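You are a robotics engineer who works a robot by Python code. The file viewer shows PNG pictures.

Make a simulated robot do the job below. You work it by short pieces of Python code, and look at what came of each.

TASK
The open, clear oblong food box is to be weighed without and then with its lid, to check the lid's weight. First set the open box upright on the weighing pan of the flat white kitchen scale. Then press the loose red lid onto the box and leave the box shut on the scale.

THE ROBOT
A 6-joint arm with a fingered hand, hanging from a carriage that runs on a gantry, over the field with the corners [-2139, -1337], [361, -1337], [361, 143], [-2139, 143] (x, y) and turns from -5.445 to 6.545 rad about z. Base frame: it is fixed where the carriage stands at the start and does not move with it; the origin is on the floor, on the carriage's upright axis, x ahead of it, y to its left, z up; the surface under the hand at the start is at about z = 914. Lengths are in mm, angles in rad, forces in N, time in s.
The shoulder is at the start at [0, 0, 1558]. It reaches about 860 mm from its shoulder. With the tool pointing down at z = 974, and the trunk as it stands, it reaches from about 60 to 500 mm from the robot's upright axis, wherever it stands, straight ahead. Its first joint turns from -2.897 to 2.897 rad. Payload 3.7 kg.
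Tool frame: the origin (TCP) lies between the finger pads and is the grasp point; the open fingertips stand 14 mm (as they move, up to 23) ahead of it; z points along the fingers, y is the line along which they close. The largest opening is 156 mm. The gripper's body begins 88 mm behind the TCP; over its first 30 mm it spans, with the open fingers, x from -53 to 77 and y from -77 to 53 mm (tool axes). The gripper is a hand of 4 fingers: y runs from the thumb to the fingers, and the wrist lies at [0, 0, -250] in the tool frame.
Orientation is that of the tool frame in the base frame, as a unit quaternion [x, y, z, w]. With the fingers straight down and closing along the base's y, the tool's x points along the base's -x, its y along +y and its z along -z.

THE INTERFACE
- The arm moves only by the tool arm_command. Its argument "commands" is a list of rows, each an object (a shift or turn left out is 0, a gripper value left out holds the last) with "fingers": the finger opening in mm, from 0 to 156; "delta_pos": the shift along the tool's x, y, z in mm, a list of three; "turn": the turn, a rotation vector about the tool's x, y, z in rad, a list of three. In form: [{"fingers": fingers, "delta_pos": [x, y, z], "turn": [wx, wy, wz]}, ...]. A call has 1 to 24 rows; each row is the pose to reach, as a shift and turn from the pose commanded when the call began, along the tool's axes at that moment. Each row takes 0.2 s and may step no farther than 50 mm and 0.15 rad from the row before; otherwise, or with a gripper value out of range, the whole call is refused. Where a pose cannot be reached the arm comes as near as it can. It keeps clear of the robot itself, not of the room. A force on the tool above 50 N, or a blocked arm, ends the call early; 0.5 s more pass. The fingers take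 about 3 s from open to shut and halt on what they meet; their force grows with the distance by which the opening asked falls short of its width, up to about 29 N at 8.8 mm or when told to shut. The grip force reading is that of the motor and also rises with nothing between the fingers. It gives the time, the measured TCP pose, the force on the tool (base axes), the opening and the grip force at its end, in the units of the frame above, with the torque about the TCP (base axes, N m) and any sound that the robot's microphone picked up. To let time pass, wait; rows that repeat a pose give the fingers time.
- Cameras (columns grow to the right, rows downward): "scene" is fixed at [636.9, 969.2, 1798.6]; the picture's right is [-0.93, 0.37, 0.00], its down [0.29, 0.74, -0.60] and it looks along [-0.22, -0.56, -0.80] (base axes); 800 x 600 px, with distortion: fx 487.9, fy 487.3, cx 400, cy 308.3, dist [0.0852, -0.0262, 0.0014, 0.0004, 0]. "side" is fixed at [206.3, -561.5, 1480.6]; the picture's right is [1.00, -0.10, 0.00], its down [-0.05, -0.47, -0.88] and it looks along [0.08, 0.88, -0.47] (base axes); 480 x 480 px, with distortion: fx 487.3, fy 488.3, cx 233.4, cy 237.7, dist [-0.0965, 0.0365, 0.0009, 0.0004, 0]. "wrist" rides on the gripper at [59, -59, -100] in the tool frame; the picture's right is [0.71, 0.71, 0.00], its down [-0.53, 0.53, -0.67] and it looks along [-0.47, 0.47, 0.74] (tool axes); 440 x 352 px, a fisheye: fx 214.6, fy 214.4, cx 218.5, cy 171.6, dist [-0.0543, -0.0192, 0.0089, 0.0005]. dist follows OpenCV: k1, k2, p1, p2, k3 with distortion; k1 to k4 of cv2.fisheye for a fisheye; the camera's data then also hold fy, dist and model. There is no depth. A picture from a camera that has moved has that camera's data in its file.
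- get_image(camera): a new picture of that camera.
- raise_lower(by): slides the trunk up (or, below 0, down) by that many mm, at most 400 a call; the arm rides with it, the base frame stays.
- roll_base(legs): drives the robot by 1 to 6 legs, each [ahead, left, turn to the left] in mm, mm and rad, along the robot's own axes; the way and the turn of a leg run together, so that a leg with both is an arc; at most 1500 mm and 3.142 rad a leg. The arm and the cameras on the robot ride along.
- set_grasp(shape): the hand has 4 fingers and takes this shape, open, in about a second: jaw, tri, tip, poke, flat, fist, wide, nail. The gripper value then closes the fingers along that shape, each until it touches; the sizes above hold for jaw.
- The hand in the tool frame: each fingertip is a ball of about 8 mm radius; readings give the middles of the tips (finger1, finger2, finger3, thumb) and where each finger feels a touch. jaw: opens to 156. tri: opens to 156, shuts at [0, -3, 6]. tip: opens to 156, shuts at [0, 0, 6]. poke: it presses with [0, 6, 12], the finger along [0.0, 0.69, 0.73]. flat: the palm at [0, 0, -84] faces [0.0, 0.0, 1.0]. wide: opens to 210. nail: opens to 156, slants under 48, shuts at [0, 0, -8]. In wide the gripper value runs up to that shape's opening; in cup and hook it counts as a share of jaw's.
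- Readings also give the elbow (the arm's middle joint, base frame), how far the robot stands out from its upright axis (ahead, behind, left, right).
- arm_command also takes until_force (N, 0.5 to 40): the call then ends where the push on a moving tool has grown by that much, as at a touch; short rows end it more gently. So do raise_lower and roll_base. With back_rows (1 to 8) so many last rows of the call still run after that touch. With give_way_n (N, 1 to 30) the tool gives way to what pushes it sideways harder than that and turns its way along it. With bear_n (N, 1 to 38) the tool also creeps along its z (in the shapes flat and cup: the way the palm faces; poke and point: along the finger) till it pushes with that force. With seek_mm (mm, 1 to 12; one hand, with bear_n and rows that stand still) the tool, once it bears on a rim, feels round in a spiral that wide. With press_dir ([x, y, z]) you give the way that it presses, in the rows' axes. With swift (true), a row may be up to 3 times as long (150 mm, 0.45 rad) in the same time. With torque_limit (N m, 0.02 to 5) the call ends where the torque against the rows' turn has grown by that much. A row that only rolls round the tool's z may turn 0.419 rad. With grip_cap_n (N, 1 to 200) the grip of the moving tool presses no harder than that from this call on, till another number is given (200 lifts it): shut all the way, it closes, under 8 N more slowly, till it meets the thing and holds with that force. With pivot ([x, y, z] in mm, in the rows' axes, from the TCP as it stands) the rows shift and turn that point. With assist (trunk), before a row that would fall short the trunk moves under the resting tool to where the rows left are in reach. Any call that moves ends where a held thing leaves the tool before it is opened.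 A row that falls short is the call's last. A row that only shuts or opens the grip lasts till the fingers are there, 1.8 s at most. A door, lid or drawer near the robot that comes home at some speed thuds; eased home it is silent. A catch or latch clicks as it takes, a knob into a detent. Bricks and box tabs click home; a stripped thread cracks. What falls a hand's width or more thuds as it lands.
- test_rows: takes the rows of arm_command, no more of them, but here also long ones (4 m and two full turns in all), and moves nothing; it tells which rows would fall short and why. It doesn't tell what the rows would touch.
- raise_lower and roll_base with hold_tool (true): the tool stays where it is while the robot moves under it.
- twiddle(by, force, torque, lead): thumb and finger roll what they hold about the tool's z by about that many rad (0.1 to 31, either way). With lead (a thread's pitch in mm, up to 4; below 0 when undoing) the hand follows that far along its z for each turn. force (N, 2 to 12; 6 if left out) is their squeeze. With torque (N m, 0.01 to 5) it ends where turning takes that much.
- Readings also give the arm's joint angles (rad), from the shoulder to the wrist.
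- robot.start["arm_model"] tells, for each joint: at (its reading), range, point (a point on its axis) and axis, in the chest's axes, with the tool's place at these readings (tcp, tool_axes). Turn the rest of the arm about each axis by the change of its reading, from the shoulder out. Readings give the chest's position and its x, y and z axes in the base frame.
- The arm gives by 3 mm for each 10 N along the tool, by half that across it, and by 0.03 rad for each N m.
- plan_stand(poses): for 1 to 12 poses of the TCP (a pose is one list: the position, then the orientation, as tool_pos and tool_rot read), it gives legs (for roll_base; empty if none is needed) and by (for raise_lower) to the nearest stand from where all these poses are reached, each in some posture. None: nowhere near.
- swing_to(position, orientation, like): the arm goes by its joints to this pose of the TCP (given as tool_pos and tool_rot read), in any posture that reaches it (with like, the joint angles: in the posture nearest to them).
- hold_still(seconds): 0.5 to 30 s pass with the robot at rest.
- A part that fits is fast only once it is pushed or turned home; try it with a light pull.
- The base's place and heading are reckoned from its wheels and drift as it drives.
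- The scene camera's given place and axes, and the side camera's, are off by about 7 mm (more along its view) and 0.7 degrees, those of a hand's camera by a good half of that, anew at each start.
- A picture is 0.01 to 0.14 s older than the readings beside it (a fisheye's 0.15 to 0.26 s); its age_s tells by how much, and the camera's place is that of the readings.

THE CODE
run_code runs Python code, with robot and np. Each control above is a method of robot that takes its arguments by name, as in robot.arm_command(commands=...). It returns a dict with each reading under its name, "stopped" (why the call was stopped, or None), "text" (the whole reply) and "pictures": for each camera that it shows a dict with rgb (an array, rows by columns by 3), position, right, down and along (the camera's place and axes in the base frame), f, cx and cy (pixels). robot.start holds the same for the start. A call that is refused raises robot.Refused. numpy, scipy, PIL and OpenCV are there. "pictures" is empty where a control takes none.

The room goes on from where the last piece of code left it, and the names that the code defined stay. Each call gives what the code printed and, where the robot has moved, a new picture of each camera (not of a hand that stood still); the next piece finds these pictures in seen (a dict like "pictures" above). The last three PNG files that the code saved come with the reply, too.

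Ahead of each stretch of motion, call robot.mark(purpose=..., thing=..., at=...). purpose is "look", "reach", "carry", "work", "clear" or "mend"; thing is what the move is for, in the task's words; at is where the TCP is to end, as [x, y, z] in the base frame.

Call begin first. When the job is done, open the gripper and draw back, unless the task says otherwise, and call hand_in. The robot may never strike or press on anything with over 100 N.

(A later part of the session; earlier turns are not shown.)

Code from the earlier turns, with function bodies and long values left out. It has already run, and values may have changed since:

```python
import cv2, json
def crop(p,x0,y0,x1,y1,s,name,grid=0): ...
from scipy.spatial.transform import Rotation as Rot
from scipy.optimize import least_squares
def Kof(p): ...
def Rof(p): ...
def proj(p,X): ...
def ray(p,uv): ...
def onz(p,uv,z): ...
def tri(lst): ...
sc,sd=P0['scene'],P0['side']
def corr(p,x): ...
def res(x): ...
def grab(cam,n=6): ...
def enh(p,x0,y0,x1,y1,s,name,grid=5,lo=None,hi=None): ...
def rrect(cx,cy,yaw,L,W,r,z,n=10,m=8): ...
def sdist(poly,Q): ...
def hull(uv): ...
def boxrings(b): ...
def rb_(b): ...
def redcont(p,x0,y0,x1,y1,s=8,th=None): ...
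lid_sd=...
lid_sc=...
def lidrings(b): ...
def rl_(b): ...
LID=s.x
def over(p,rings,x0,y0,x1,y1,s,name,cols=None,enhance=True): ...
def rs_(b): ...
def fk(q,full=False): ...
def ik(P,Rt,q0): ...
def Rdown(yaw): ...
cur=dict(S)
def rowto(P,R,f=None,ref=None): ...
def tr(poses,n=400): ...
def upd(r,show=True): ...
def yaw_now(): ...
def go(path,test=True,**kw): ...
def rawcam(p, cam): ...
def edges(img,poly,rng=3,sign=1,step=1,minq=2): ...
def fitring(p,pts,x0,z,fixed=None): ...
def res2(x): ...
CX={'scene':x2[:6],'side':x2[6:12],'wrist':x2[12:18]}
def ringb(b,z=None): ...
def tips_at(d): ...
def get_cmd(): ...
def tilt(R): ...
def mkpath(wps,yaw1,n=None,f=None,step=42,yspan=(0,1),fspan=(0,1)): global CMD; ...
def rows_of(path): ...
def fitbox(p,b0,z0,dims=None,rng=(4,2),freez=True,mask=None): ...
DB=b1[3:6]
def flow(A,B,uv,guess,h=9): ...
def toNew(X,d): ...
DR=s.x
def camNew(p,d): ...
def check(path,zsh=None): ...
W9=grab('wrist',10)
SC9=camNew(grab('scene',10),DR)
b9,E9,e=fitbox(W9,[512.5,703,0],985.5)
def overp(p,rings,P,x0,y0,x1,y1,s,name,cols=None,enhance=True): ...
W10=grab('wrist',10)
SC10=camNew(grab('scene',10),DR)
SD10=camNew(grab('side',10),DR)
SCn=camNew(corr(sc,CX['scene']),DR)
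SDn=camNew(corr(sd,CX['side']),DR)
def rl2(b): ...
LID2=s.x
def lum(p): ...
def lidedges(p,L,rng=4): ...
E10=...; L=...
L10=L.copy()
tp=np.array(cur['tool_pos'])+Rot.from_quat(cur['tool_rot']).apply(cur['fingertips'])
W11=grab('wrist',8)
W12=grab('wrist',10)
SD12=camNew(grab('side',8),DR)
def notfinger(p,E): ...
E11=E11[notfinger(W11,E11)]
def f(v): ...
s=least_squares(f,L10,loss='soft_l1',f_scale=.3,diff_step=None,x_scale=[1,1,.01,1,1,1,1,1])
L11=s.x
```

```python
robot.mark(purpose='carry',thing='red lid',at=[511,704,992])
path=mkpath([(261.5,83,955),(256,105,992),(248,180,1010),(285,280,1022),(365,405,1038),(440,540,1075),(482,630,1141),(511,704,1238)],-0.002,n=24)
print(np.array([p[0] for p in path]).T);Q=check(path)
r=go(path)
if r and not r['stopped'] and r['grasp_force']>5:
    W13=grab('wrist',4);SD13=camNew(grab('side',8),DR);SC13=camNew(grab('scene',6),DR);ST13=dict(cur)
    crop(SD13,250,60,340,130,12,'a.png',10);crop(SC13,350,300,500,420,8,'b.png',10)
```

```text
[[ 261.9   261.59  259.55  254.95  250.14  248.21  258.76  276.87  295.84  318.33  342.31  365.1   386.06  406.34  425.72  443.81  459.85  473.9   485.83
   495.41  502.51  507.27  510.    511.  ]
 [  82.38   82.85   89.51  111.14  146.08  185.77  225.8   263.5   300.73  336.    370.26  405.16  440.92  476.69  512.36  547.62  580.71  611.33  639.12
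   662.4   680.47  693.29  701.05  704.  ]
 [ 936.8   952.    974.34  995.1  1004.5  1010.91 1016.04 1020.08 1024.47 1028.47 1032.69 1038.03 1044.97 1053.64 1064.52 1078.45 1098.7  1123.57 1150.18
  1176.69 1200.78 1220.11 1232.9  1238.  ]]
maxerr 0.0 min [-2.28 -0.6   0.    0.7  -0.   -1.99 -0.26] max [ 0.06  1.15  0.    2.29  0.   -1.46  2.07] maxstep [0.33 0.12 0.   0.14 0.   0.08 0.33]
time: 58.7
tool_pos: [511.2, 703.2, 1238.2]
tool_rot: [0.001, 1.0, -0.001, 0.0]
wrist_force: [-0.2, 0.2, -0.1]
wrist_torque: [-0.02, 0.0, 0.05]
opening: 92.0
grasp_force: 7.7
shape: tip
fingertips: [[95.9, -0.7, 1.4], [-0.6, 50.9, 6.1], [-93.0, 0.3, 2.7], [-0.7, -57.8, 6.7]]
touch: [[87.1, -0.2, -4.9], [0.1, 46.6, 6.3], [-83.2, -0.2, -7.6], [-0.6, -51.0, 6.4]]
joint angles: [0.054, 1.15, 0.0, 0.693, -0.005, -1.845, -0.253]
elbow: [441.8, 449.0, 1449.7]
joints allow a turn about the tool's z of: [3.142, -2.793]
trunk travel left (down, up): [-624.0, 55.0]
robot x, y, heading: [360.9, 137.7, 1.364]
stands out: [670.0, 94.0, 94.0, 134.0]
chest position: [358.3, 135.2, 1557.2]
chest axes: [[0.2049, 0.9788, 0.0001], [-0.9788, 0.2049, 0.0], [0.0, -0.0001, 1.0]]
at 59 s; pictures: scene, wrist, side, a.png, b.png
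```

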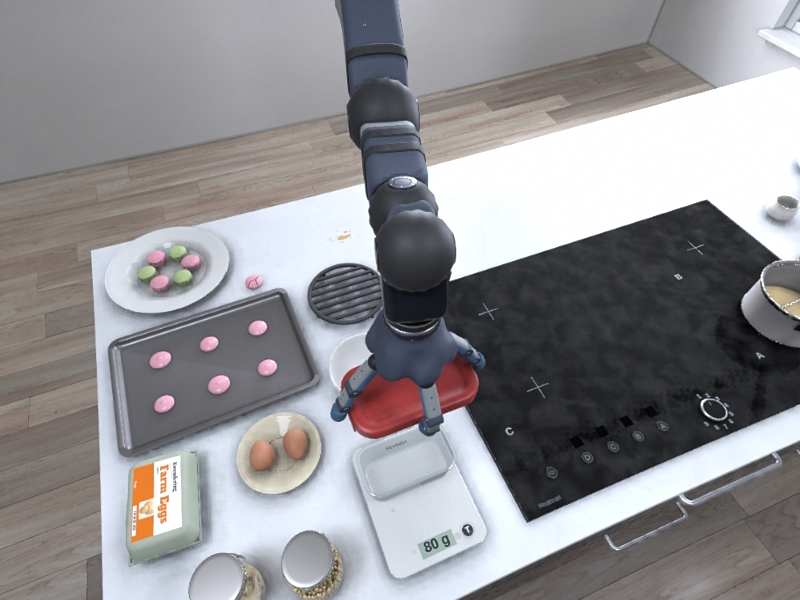

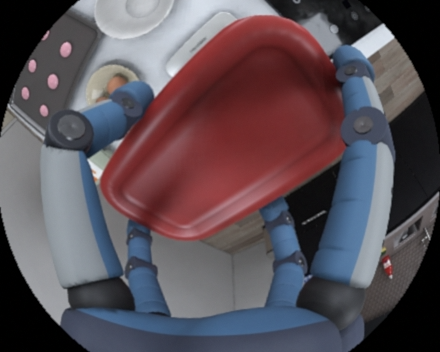

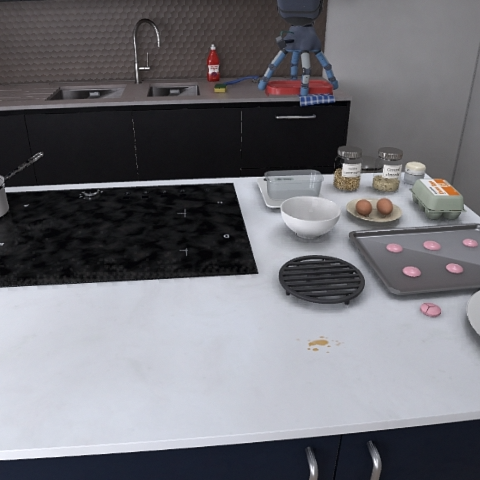

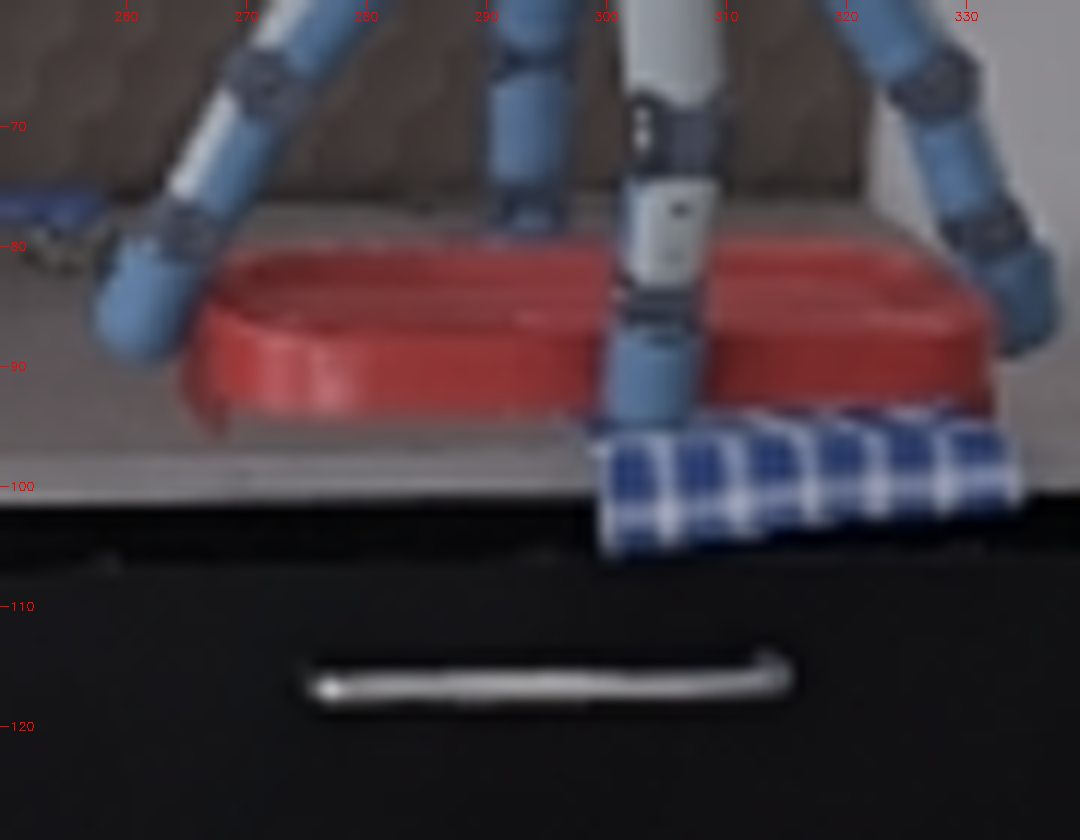

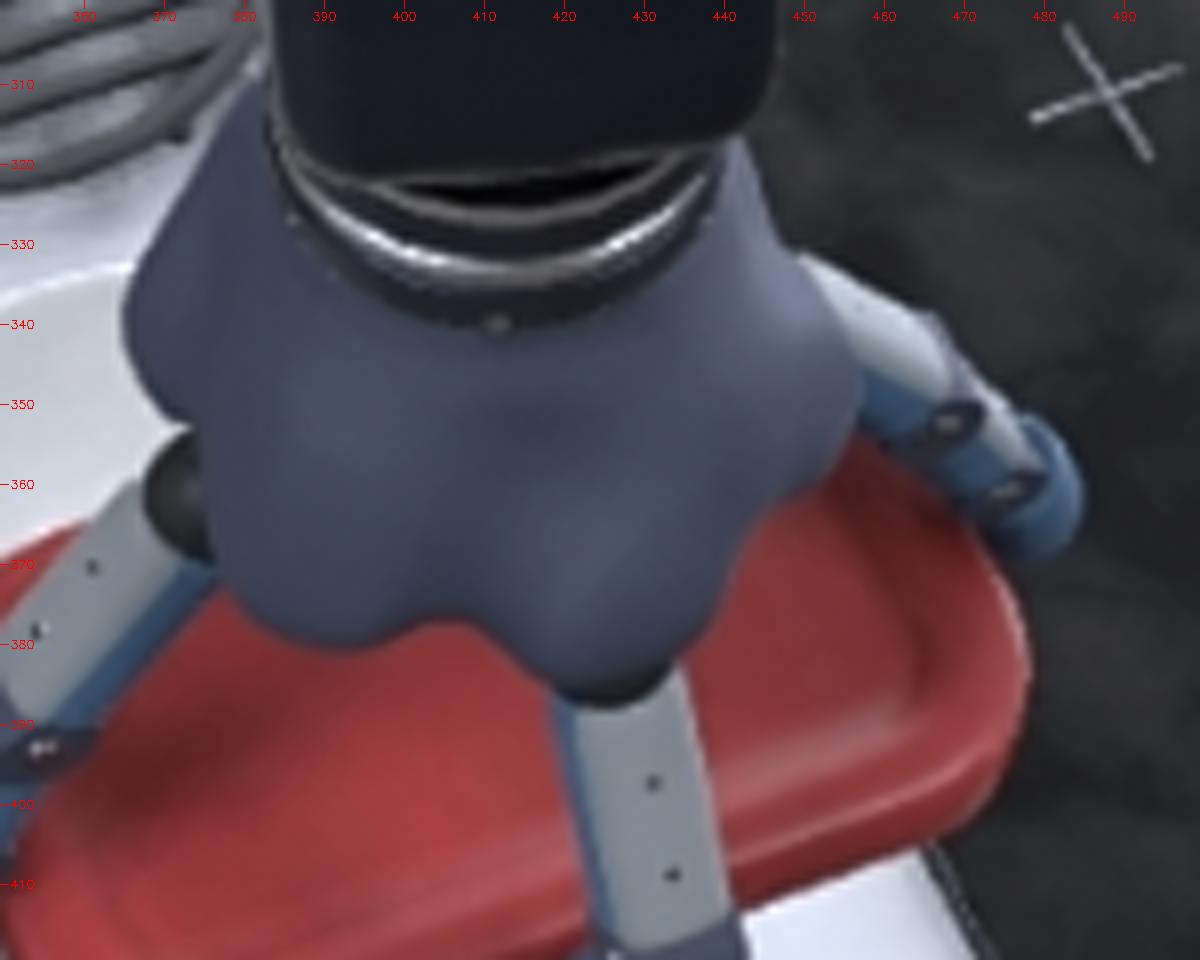

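```python
r=upd(robot.raise_lower(by=-218))
W14=grab('wrist',10);SD14=camNew(grab('side',10),DR);SC14=camNew(grab('scene',10),DR);ST14=dict(cur)
over(SC14,[rrect(*b9[:3],*DB,b9[3])],335,400,475,510,9,'a.png',enhance=False)
crop(SD14,250,130,340,205,12,'b.png',10)
over(W14,[rrect(*b9[:3],*DB,b9[3])],90,0,370,250,5,'c.png',enhance=False)
```

```text
time: 61.8
tool_pos: [511.1, 703.1, 1021.5]
tool_rot: [0.001, 1.0, 0.0, 0.001]
wrist_force: [0.3, -0.3, -0.5]
wrist_torque: [-0.02, -0.02, 0.0]
opening: 92.0
grasp_force: 8.3
shape: tip
fingertips: [[95.9, -0.7, 1.4], [-0.6, 50.9, 6.1], [-93.0, 0.3, 2.7], [-0.7, -57.8, 6.7]]
touch: [[85.9, 0.5, -4.5], [0.2, 45.9, 5.7], [-82.8, 0.2, -6.7], [0.5, -51.1, 5.7]]
joint angles: [0.054, 1.148, 0.0, 0.702, -0.005, -1.852, -0.253]
elbow: [441.2, 446.7, 1230.9]
trunk travel left (down, up): [-406.0, 273.0]
robot x, y, heading: [360.9, 137.7, 1.364]
stands out: [669.0, 94.0, 94.0, 134.0]
chest position: [361.2, 135.6, 1339.1]
chest axes: [[0.2049, 0.9788, 0.0001], [-0.9788, 0.2049, 0.0], [0.0, -0.0001, 1.0]]
at 62 s; pictures: scene, wrist, side, a.png, b.png, c.png
```

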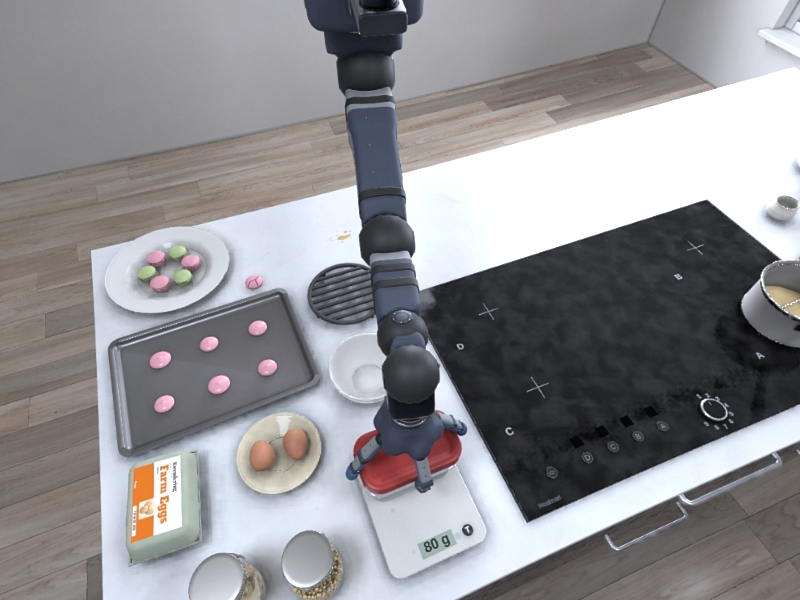

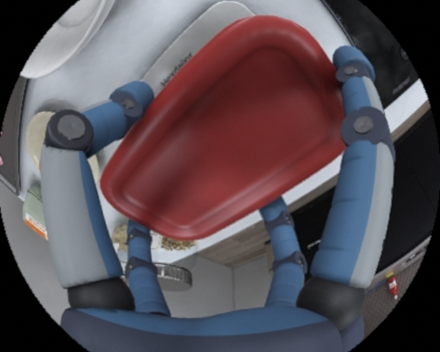

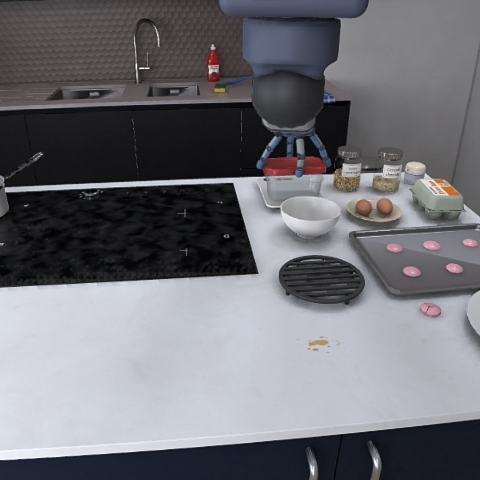

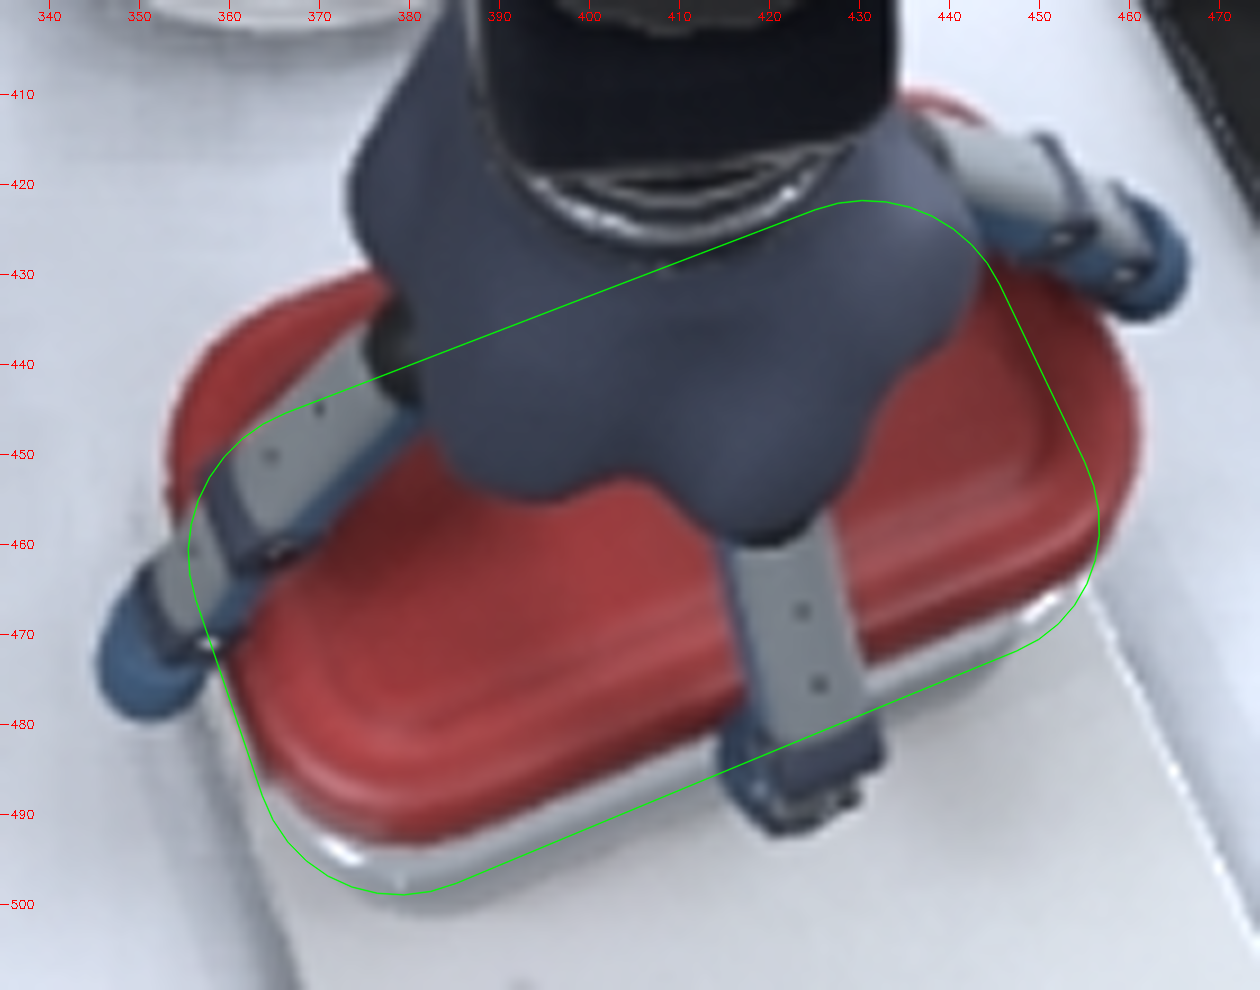

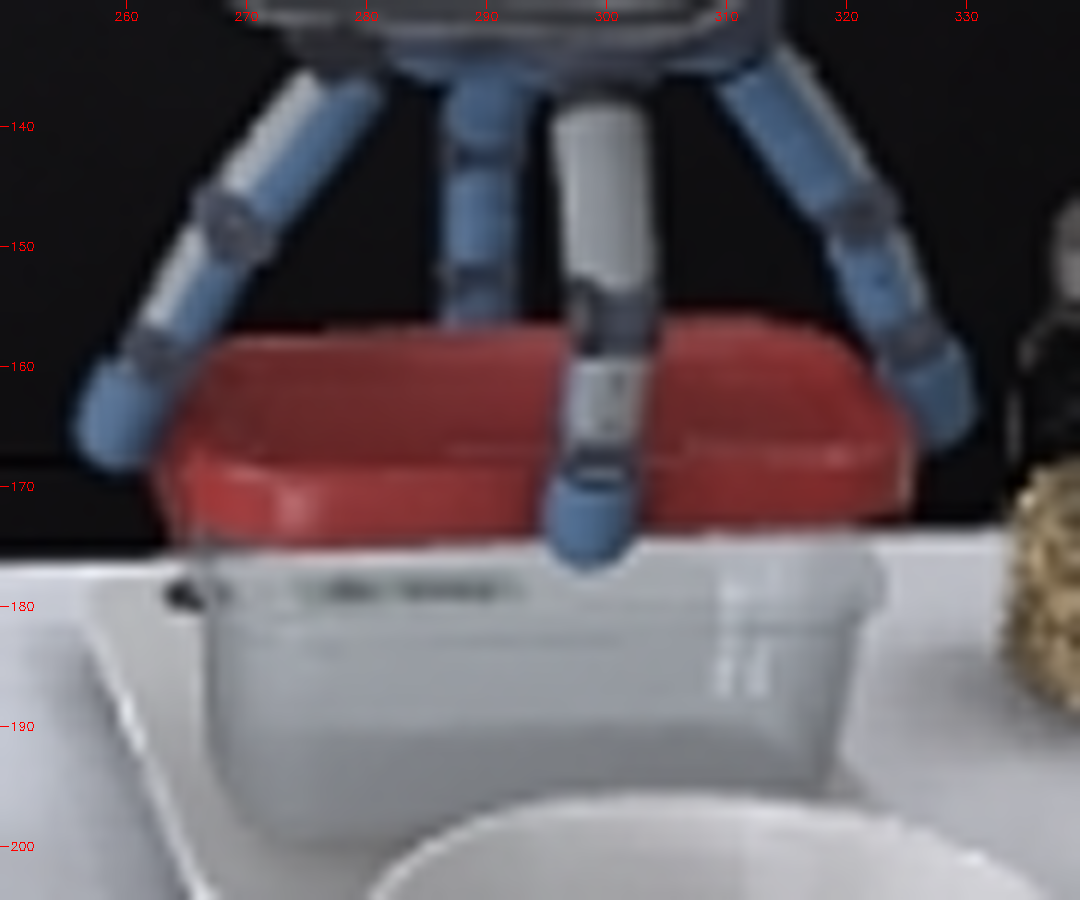

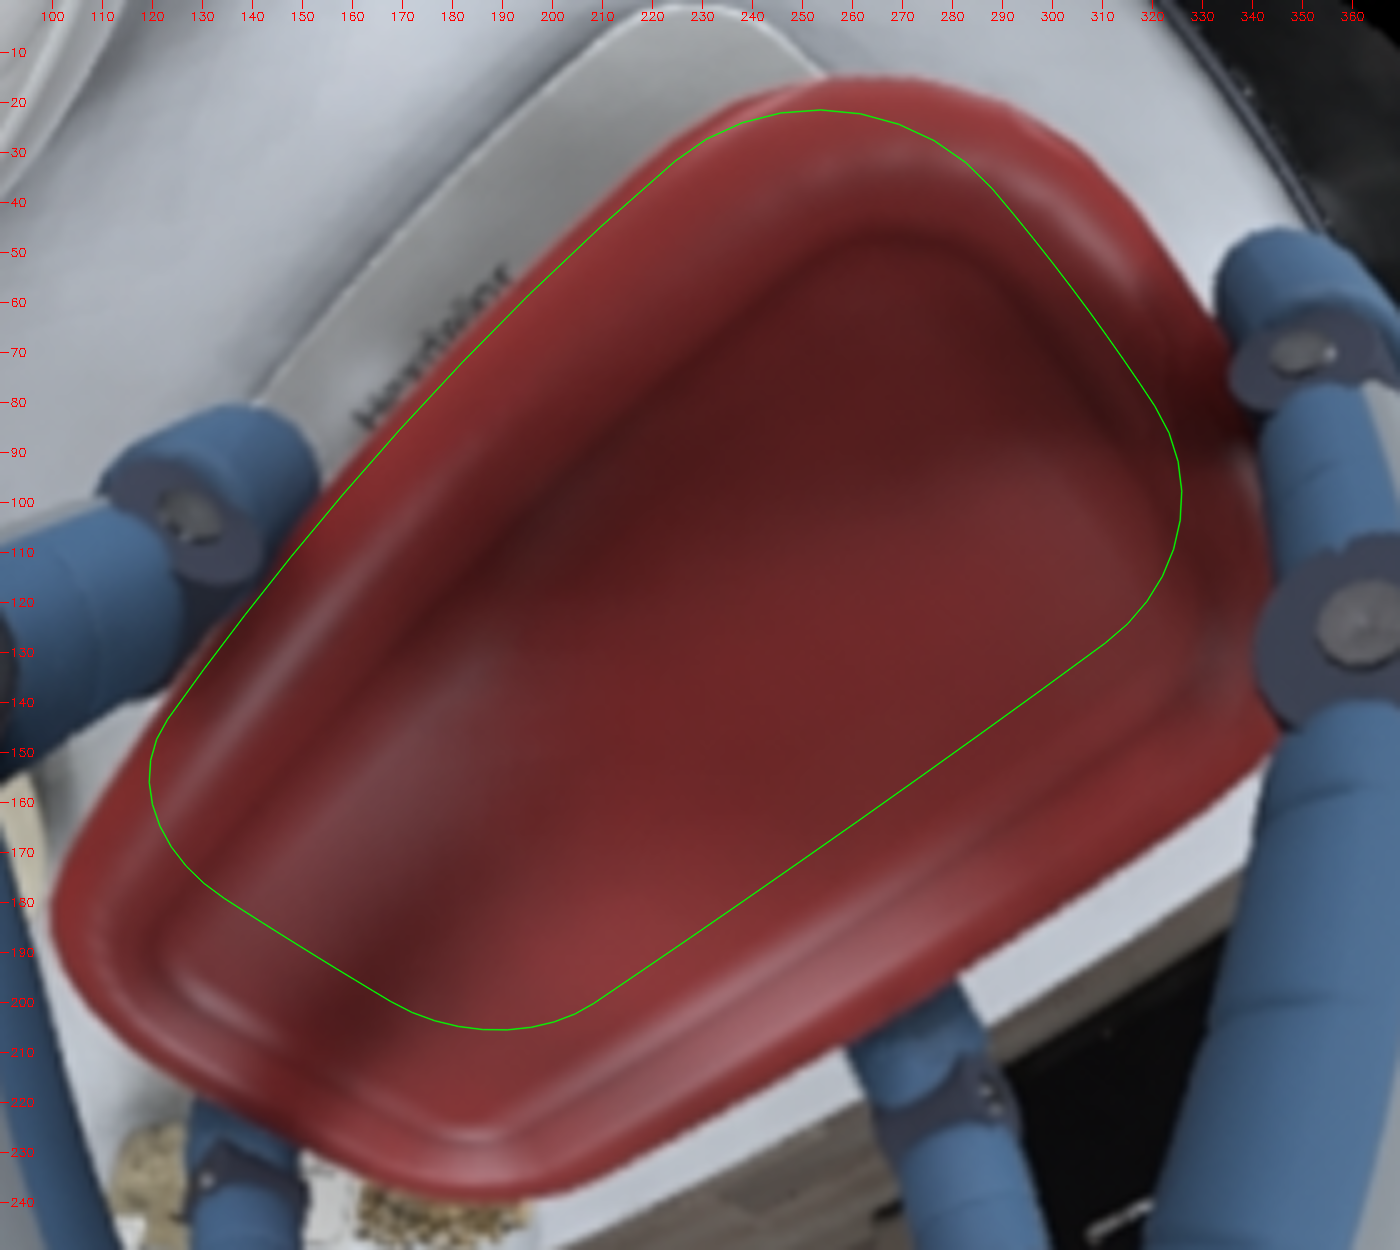

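```python
# true camera shift between the box picture (W9) and now (W14), from background features
uvs=np.array([(228,6),(70,60),(100,25),(35,75),(340,20),(395,287),(165,275),(405,90),(30,220),(320,185),(232,262)],float)
F=flow(W9,W14,uvs,uvs,6);print(np.c_[F[:,:2]-uvs,F[:,2]])
print('read',W9['position'],W14['position'],Rot.from_matrix(Rof(W14)@Rof(W9).T).as_rotvec()*1000)
# hand shift in the scene picture
uh=np.array([(410,375),(401,317),(410,424),(387,238),(420,457)],float)
print(flow(SC9,SC14,uh,uh,8)-np.c_[uh,np.zeros(5)])
def lidr2(v):
    cx,cy,yaw,L,W,r,z0,z1,rho=v
    R=[rrect(cx,cy,yaw,L,W,r,z0,n=8,m=10)]
    for a in np.radians([0,15,30,45,60,90]):
        i=rho*(1-np.cos(a));R.append(rrect(cx,cy,yaw,L-2*i,W-2*i,r-i,z1-rho+rho*np.sin(a),n=8,m=10))
    return R
def resample(H,st):
    d=np.r_[0,np.cumsum(np.linalg.norm(np.diff(np.vstack([H,H[:1]]),axis=0),axis=1))];u=np.arange(0,d[-1],st)
    return np.c_[np.interp(u,d,np.r_[H[:,0],H[0,0]]),np.interp(u,d,np.r_[H[:,1],H[0,1]])]
v0=np.array([510.5,700.5,0,171,98.5,30,1007.5,1025.5,3])
Es=edges(lum(SC14),resample(hull(proj(SC14,np.vstack(lidr2(v0)))),2),2.5,minq=10)
a=SC14['f32'];keep=[]
for u in Es:
    n=(u-[407,452]);n/=np.linalg.norm(n);i=np.round(u-2.5*n).astype(int);o=np.round(u+3*n).astype(int)
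    keep.append(a[i[1],i[0],0]-a[i[1],i[0],2]>25 and a[o[1],o[0]].mean()>140)
Es=Es[np.array(keep)]
Ew=edges(lum(W14),resample(hull(proj(W14,np.vstack(lidr2(v0)))),4),5,minq=8);Ew=Ew[notfinger(W14,Ew)]
Ew=Ew[~((Ew[:,0]>158)&(Ew[:,0]<197)&((Ew[:,1]<90)|(Ew[:,1]>225)))&~((Ew[:,0]>235)&(Ew[:,0]<260)&(Ew[:,1]<30))]
for nm,p,E in(('scene',SC14,Es),('wrist',W14,Ew)):
  for z0,z1,rho in((1007.5,1025.5,3),(1009.5,1024.8,2),(1007.5,1027,5)):
    f=lambda v:sdist(hull(proj(p,np.vstack(lidr2(np.r_[v,z0,z1,rho])))),E)
    s=least_squares(f,v0[:6],loss='soft_l1',f_scale=.3,x_scale=[1,1,.01,1,1,1]);print(nm,(z0,z1,rho),s.x,np.degrees(s.x[2]).round(2),len(E),s.fun.std().round(2))
  overp(p,lidr2(np.r_[s.x,z0,z1,rho])[:2],E,*((335,400,475,510,9) if nm=='scene' else (90,0,370,250,5)),nm+'.png',enhance=False)
```

```text
[[-3.62  1.12  0.91]
 [-0.12  0.    0.99]
 [-1.75  1.88  0.97]
 [ 0.    0.38  1.  ]
 [-0.12  1.12  0.99]
 [ 0.12  0.5   0.99]
 [-1.    0.12  0.96]
 [-1.5   0.62  0.63]
 [-0.12  0.    1.  ]
 [ 0.    0.    1.  ]
 [ 0.12  0.5   0.95]]
read [ 455.79  646.73 1117.29] [ 456.1   648.33 1116.79] [ 0.13 -0.06 -2.87]
[[ 1.12  0.62  1.  ]
 [ 0.88  0.38  0.97]
 [ 0.75  0.75  0.94]
 [ 0.5  -0.38  0.99]
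 [-0.12  1.25  0.78]]
scene (1007.5, 1025.5, 3) [509.7  697.75  -0.   170.23  97.08  29.98] -0.06 73 0.17
scene (1009.5, 1024.8, 2) [509.85 698.04  -0.   170.23  97.63  30.3 ] -0.04 73 0.17
scene (1007.5, 1027, 5) [509.68 697.71  -0.   170.3   97.15  30.  ] -0.06 73 0.17
wrist (1007.5, 1025.5, 3) [512.57 702.05  -0.01 171.11  97.98  29.44] -0.29 87 0.15
wrist (1009.5, 1024.8, 2) [512.71 702.1   -0.   171.36  98.22  29.68] -0.25 87 0.14
wrist (1007.5, 1027, 5) [512.21 701.82  -0.01 170.45  97.56  29.28] -0.33 87 0.17
at 62 s; pictures: scene.png, wrist.png
```

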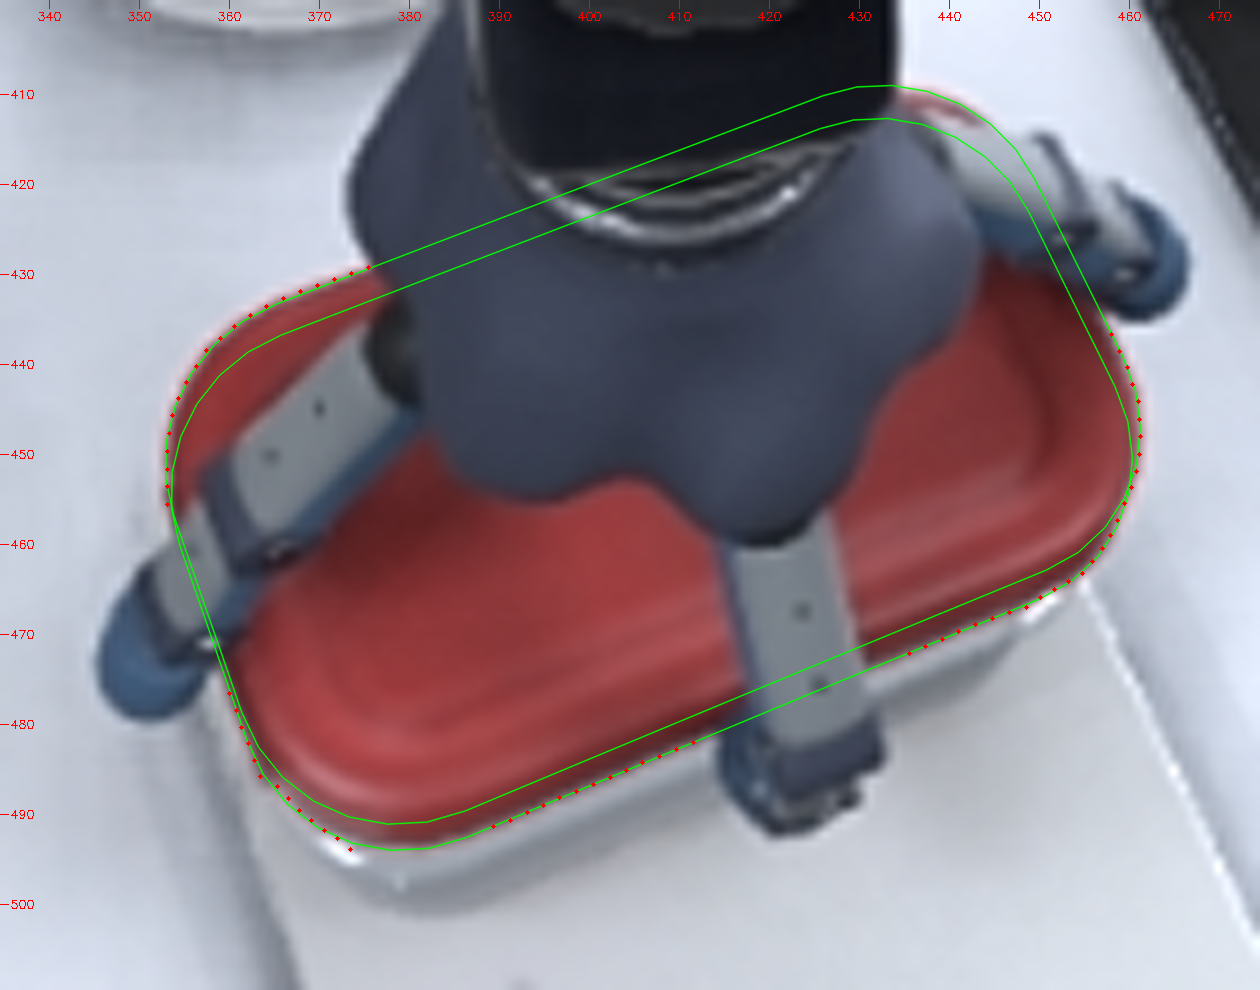

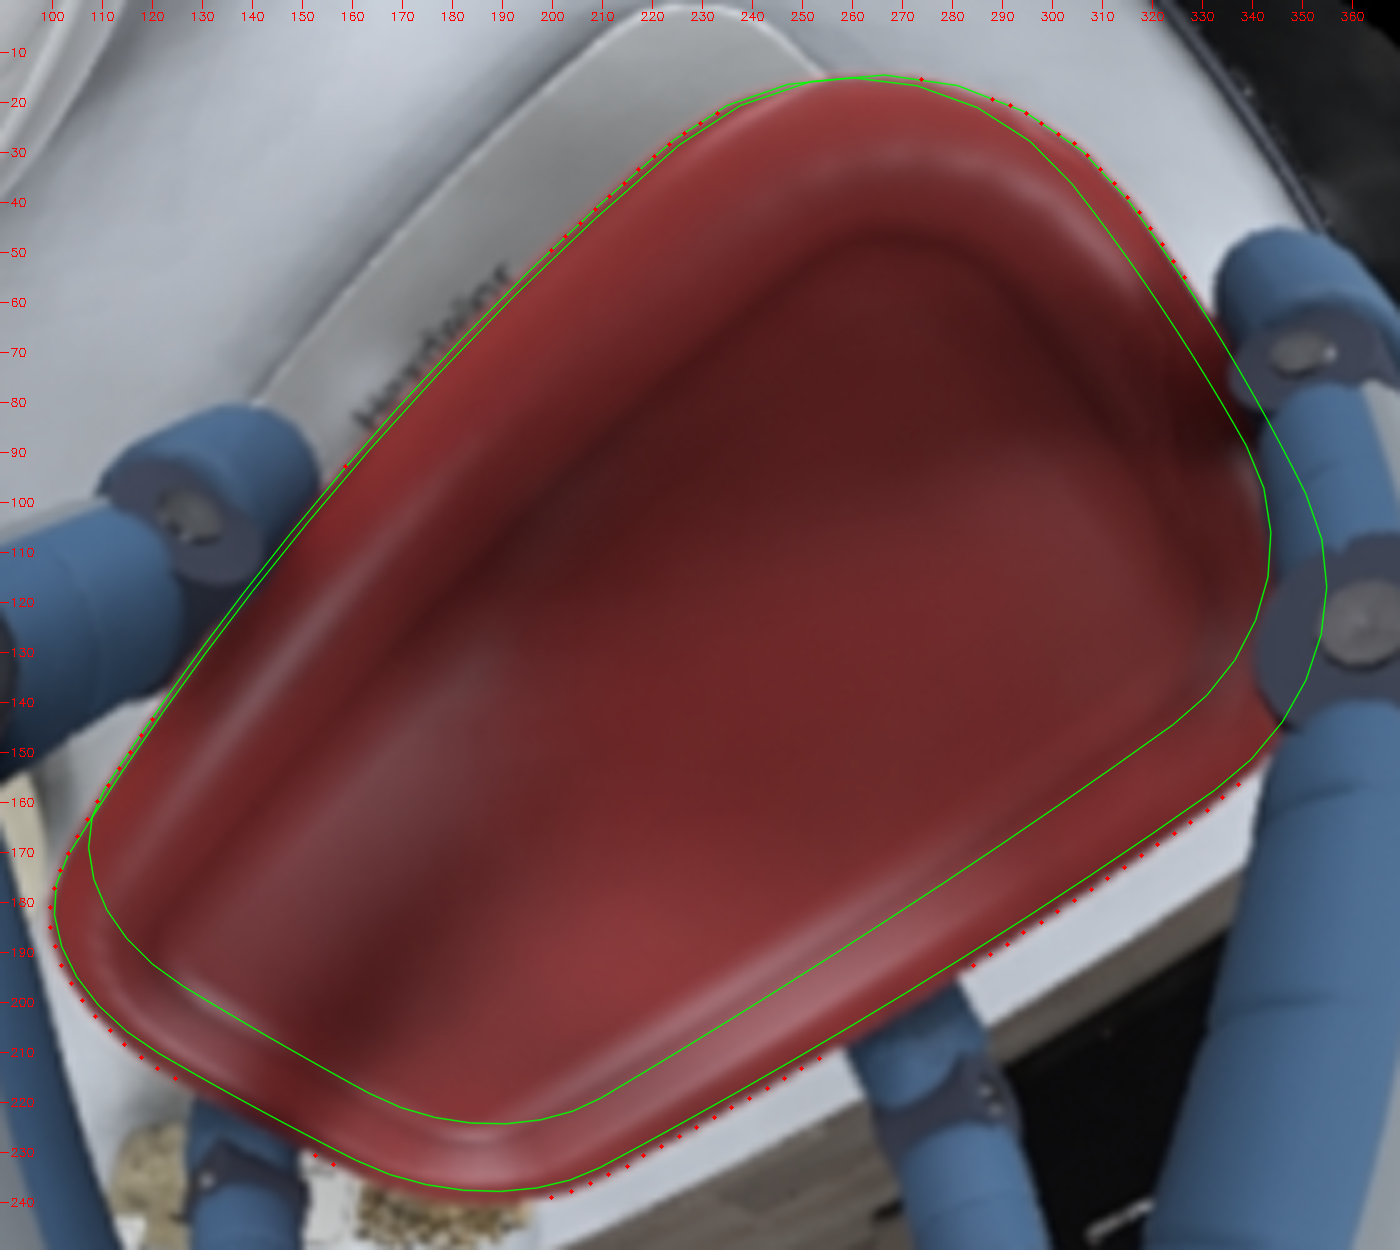

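```python
g=SC10['f32'].mean(2)
# inner edge of the rim flange (dark wall inside, lighter flange outside) and outer edge
for nm,ins in(('inner',5.5),('outer',0)):
    bq=np.r_[b9[:3],DB[0]-2*ins,DB[1]-2*ins,DB[2]-ins]
    for rg in(1.8,1.3):
        poly=resample(proj(SC10,rrect(*bq,987.5)),2);E=edges(g,poly,rg,minq=3)
        E=E[~((E[:,0]>440)&(E[:,1]<465)&(ins>0))]
        bq,e=fitring(SC10,E,bq,987.5)
    print(nm,bq,np.degrees(bq[2]),len(E),e.std())
    overp(SC10,[rrect(*bq,987.5)],E,340,410,470,510,10,nm+'.png')
# box bottom, seen through
bq=np.r_[b9[:3],136,64,18]
for rg in(3,1.5):
    poly=resample(proj(SC10,rrect(*bq,928)),2);E=edges(g,poly,rg,sign=-1,minq=2);bq,e=fitring(SC10,E,bq,928)
print('bottom',bq,np.degrees(bq[2]),len(E),e.std());overp(SC10,[rrect(*bq,928)],E,340,410,470,510,10,'bot.png')
```

```text
inner [512.18 701.29   0.01 151.53  83.21  22.34] 0.6703327745655152 70 0.30645716881771523
outer [511.98 700.33  -0.04 163.46  88.07  24.56] -2.0726775196195706 84 0.44643640184763855
bottom [510.81 697.73  -0.01 142.07  60.8   15.06] -0.3036137847529096 103 0.35995409769929093
at 62 s; pictures: inner.png, outer.png, bot.png
```

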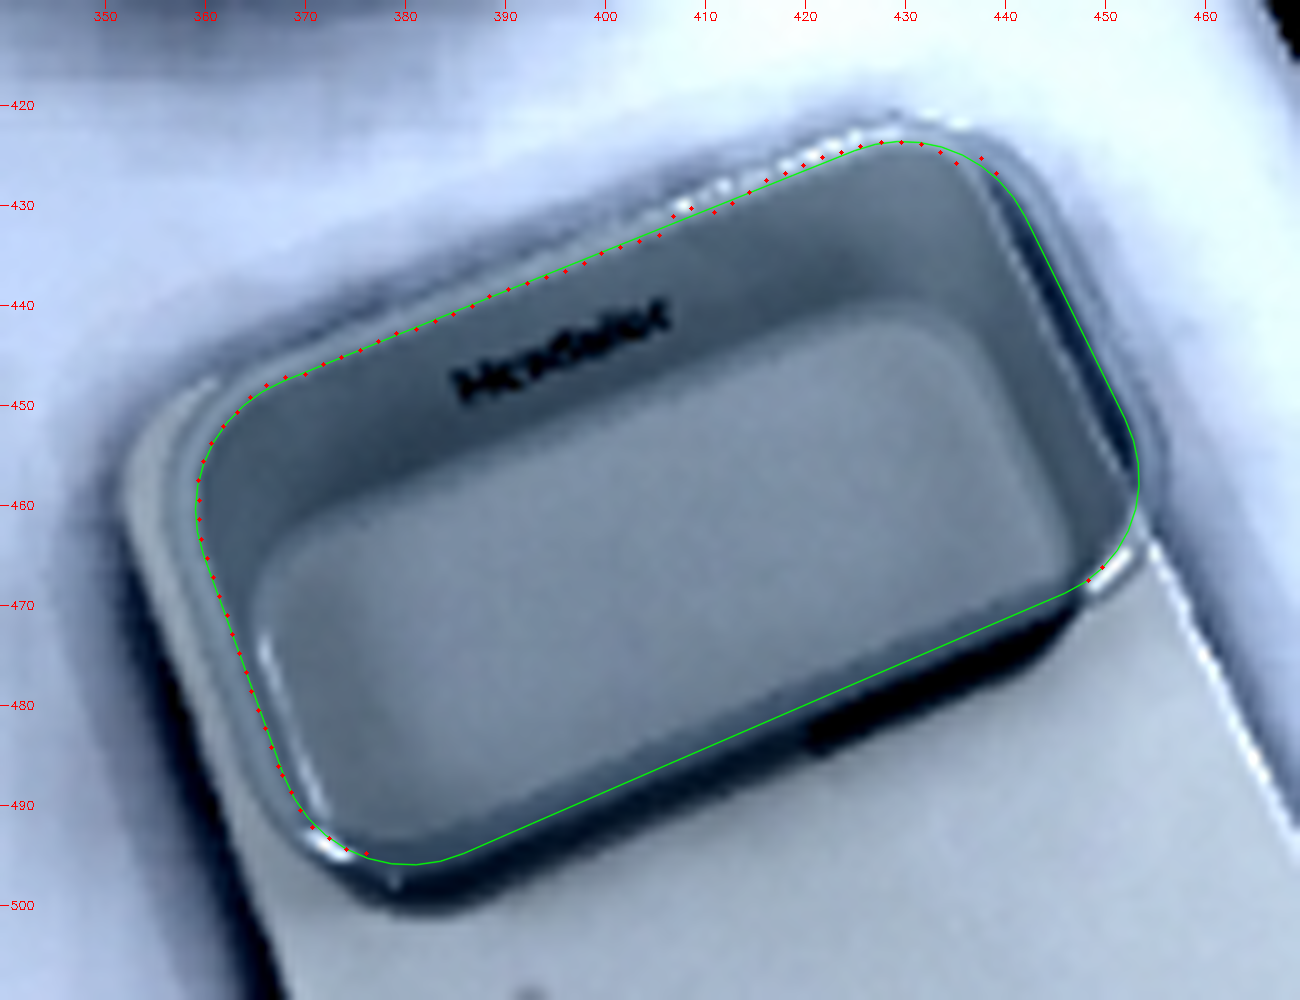

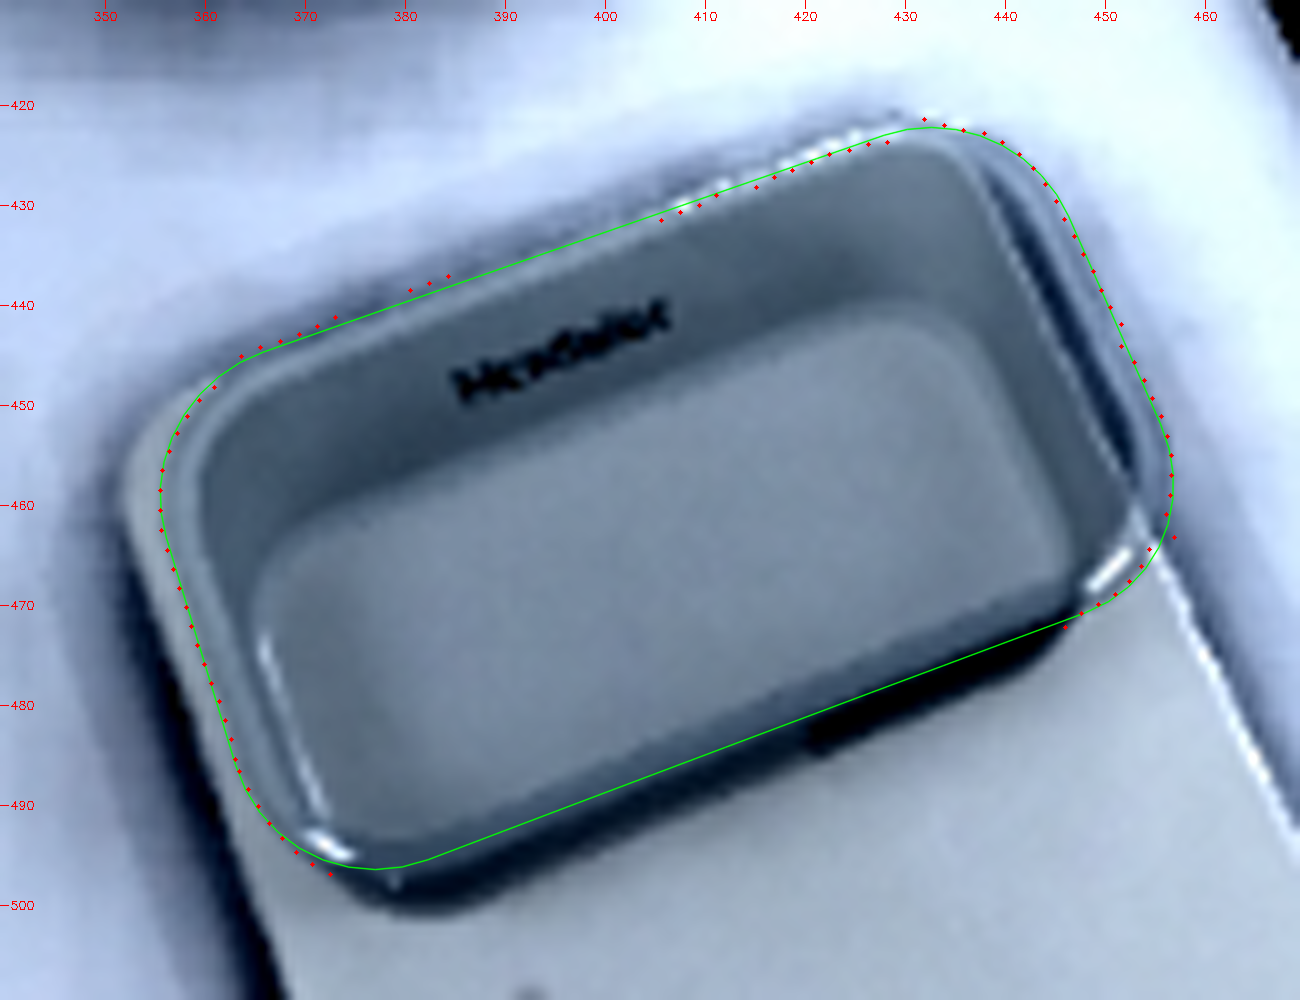

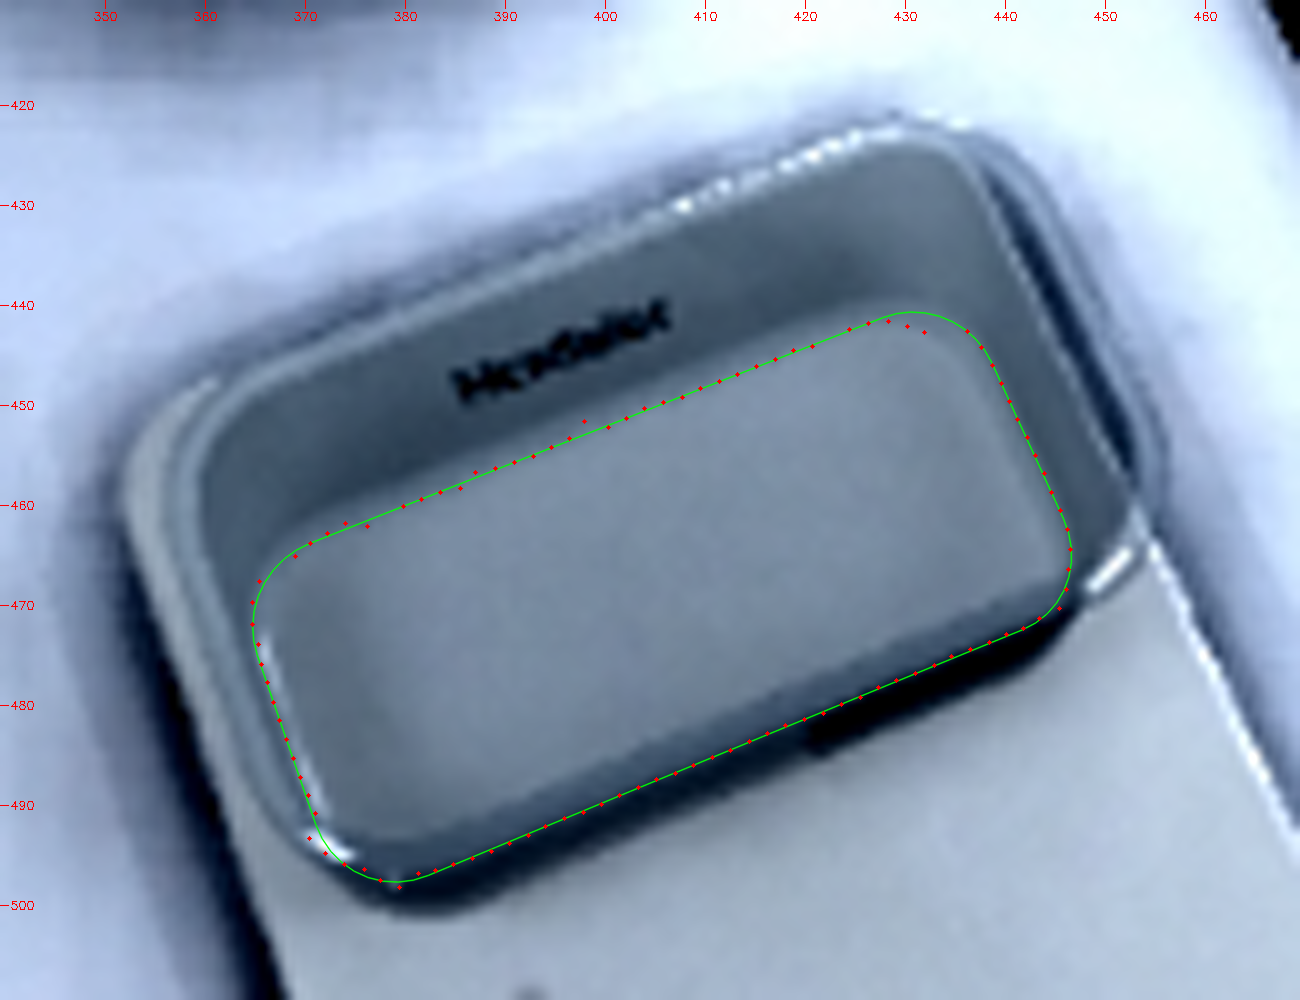

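```python
CMD=get_cmd();print(CMD[0],tilt(CMD[1])*1000)
P=CMD[0].copy();yw=-0.002
tgt=np.array([513.2,704.2]);print(P[:2]+[2.1,1.0])
xy=(tgt+P[:2]+[2.1,1.0])/2
zs=[1017,1013,1009.5,1006.5,1003.5,1000.5,997.5,995,992.5,990,988,986,984,982,980]
rows=[rowto(np.r_[P[:2]+(xy-P[:2])*min(1,(i+1)/2),z],Rdown(yw),None,CMD) for i,z in enumerate(zs)]
print(robot.test_rows(commands=rows)['text'][:100])
r=upd(robot.arm_command(commands=rows,until_force=3.0))
W15=grab('wrist',6);SD15=camNew(grab('side',8),DR);SC15=camNew(grab('scene',8),DR);ST15=dict(cur)
crop(SC15,335,400,495,570,7,'a.png',10);crop(SD15,250,135,340,210,12,'b.png',10)
```

```text
[ 510.4   704.01 1019.97] [-0.01 -0.   -1.91]
[512.5  705.01]
every row is in reach
fingertips at the last pose, as now bent (base frame): [[417.0, 704.0, 978.0],
time: 64.6
tool_pos: [512.8, 703.9, 989.9]
tool_rot: [0.0, 1.0, -0.001, 0.0]
wrist_force: [0.0, -0.1, 1.3]
wrist_torque: [-0.04, 0.04, 0.02]
opening: 91.9
grasp_force: 7.6
shape: tip
fingertips: [[95.9, -0.7, 1.4], [-0.6, 50.9, 6.1], [-93.0, 0.3, 2.7], [-0.7, -57.8, 6.7]]
touch: [[84.7, 0.6, -6.2], [-0.1, 46.2, 6.1], [-82.6, -0.4, -7.3], [-0.4, -50.6, 5.9]]
joint angles: [0.056, 1.143, 0.0, 0.6, -0.002, -1.747, -0.26]
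elbow: [442.3, 446.3, 1231.0]
joints allow a turn about the tool's z of: [3.316, -2.793]
trunk travel left (down, up): [-406.0, 273.0]
robot x, y, heading: [360.9, 137.7, 1.364]
stands out: [671.0, 94.0, 94.0, 136.0]
chest position: [361.2, 135.6, 1339.0]
chest axes: [[0.2049, 0.9788, 0.0], [-0.9788, 0.2049, 0.0], [0.0, 0.0, 1.0]]
stopped in row 12: the force on the tool changed by as much as was asked; the commanded pose now lies on the row's line, as far along as the tool got
at 65 s; pictures: scene, wrist, side, a.png, b.png
```

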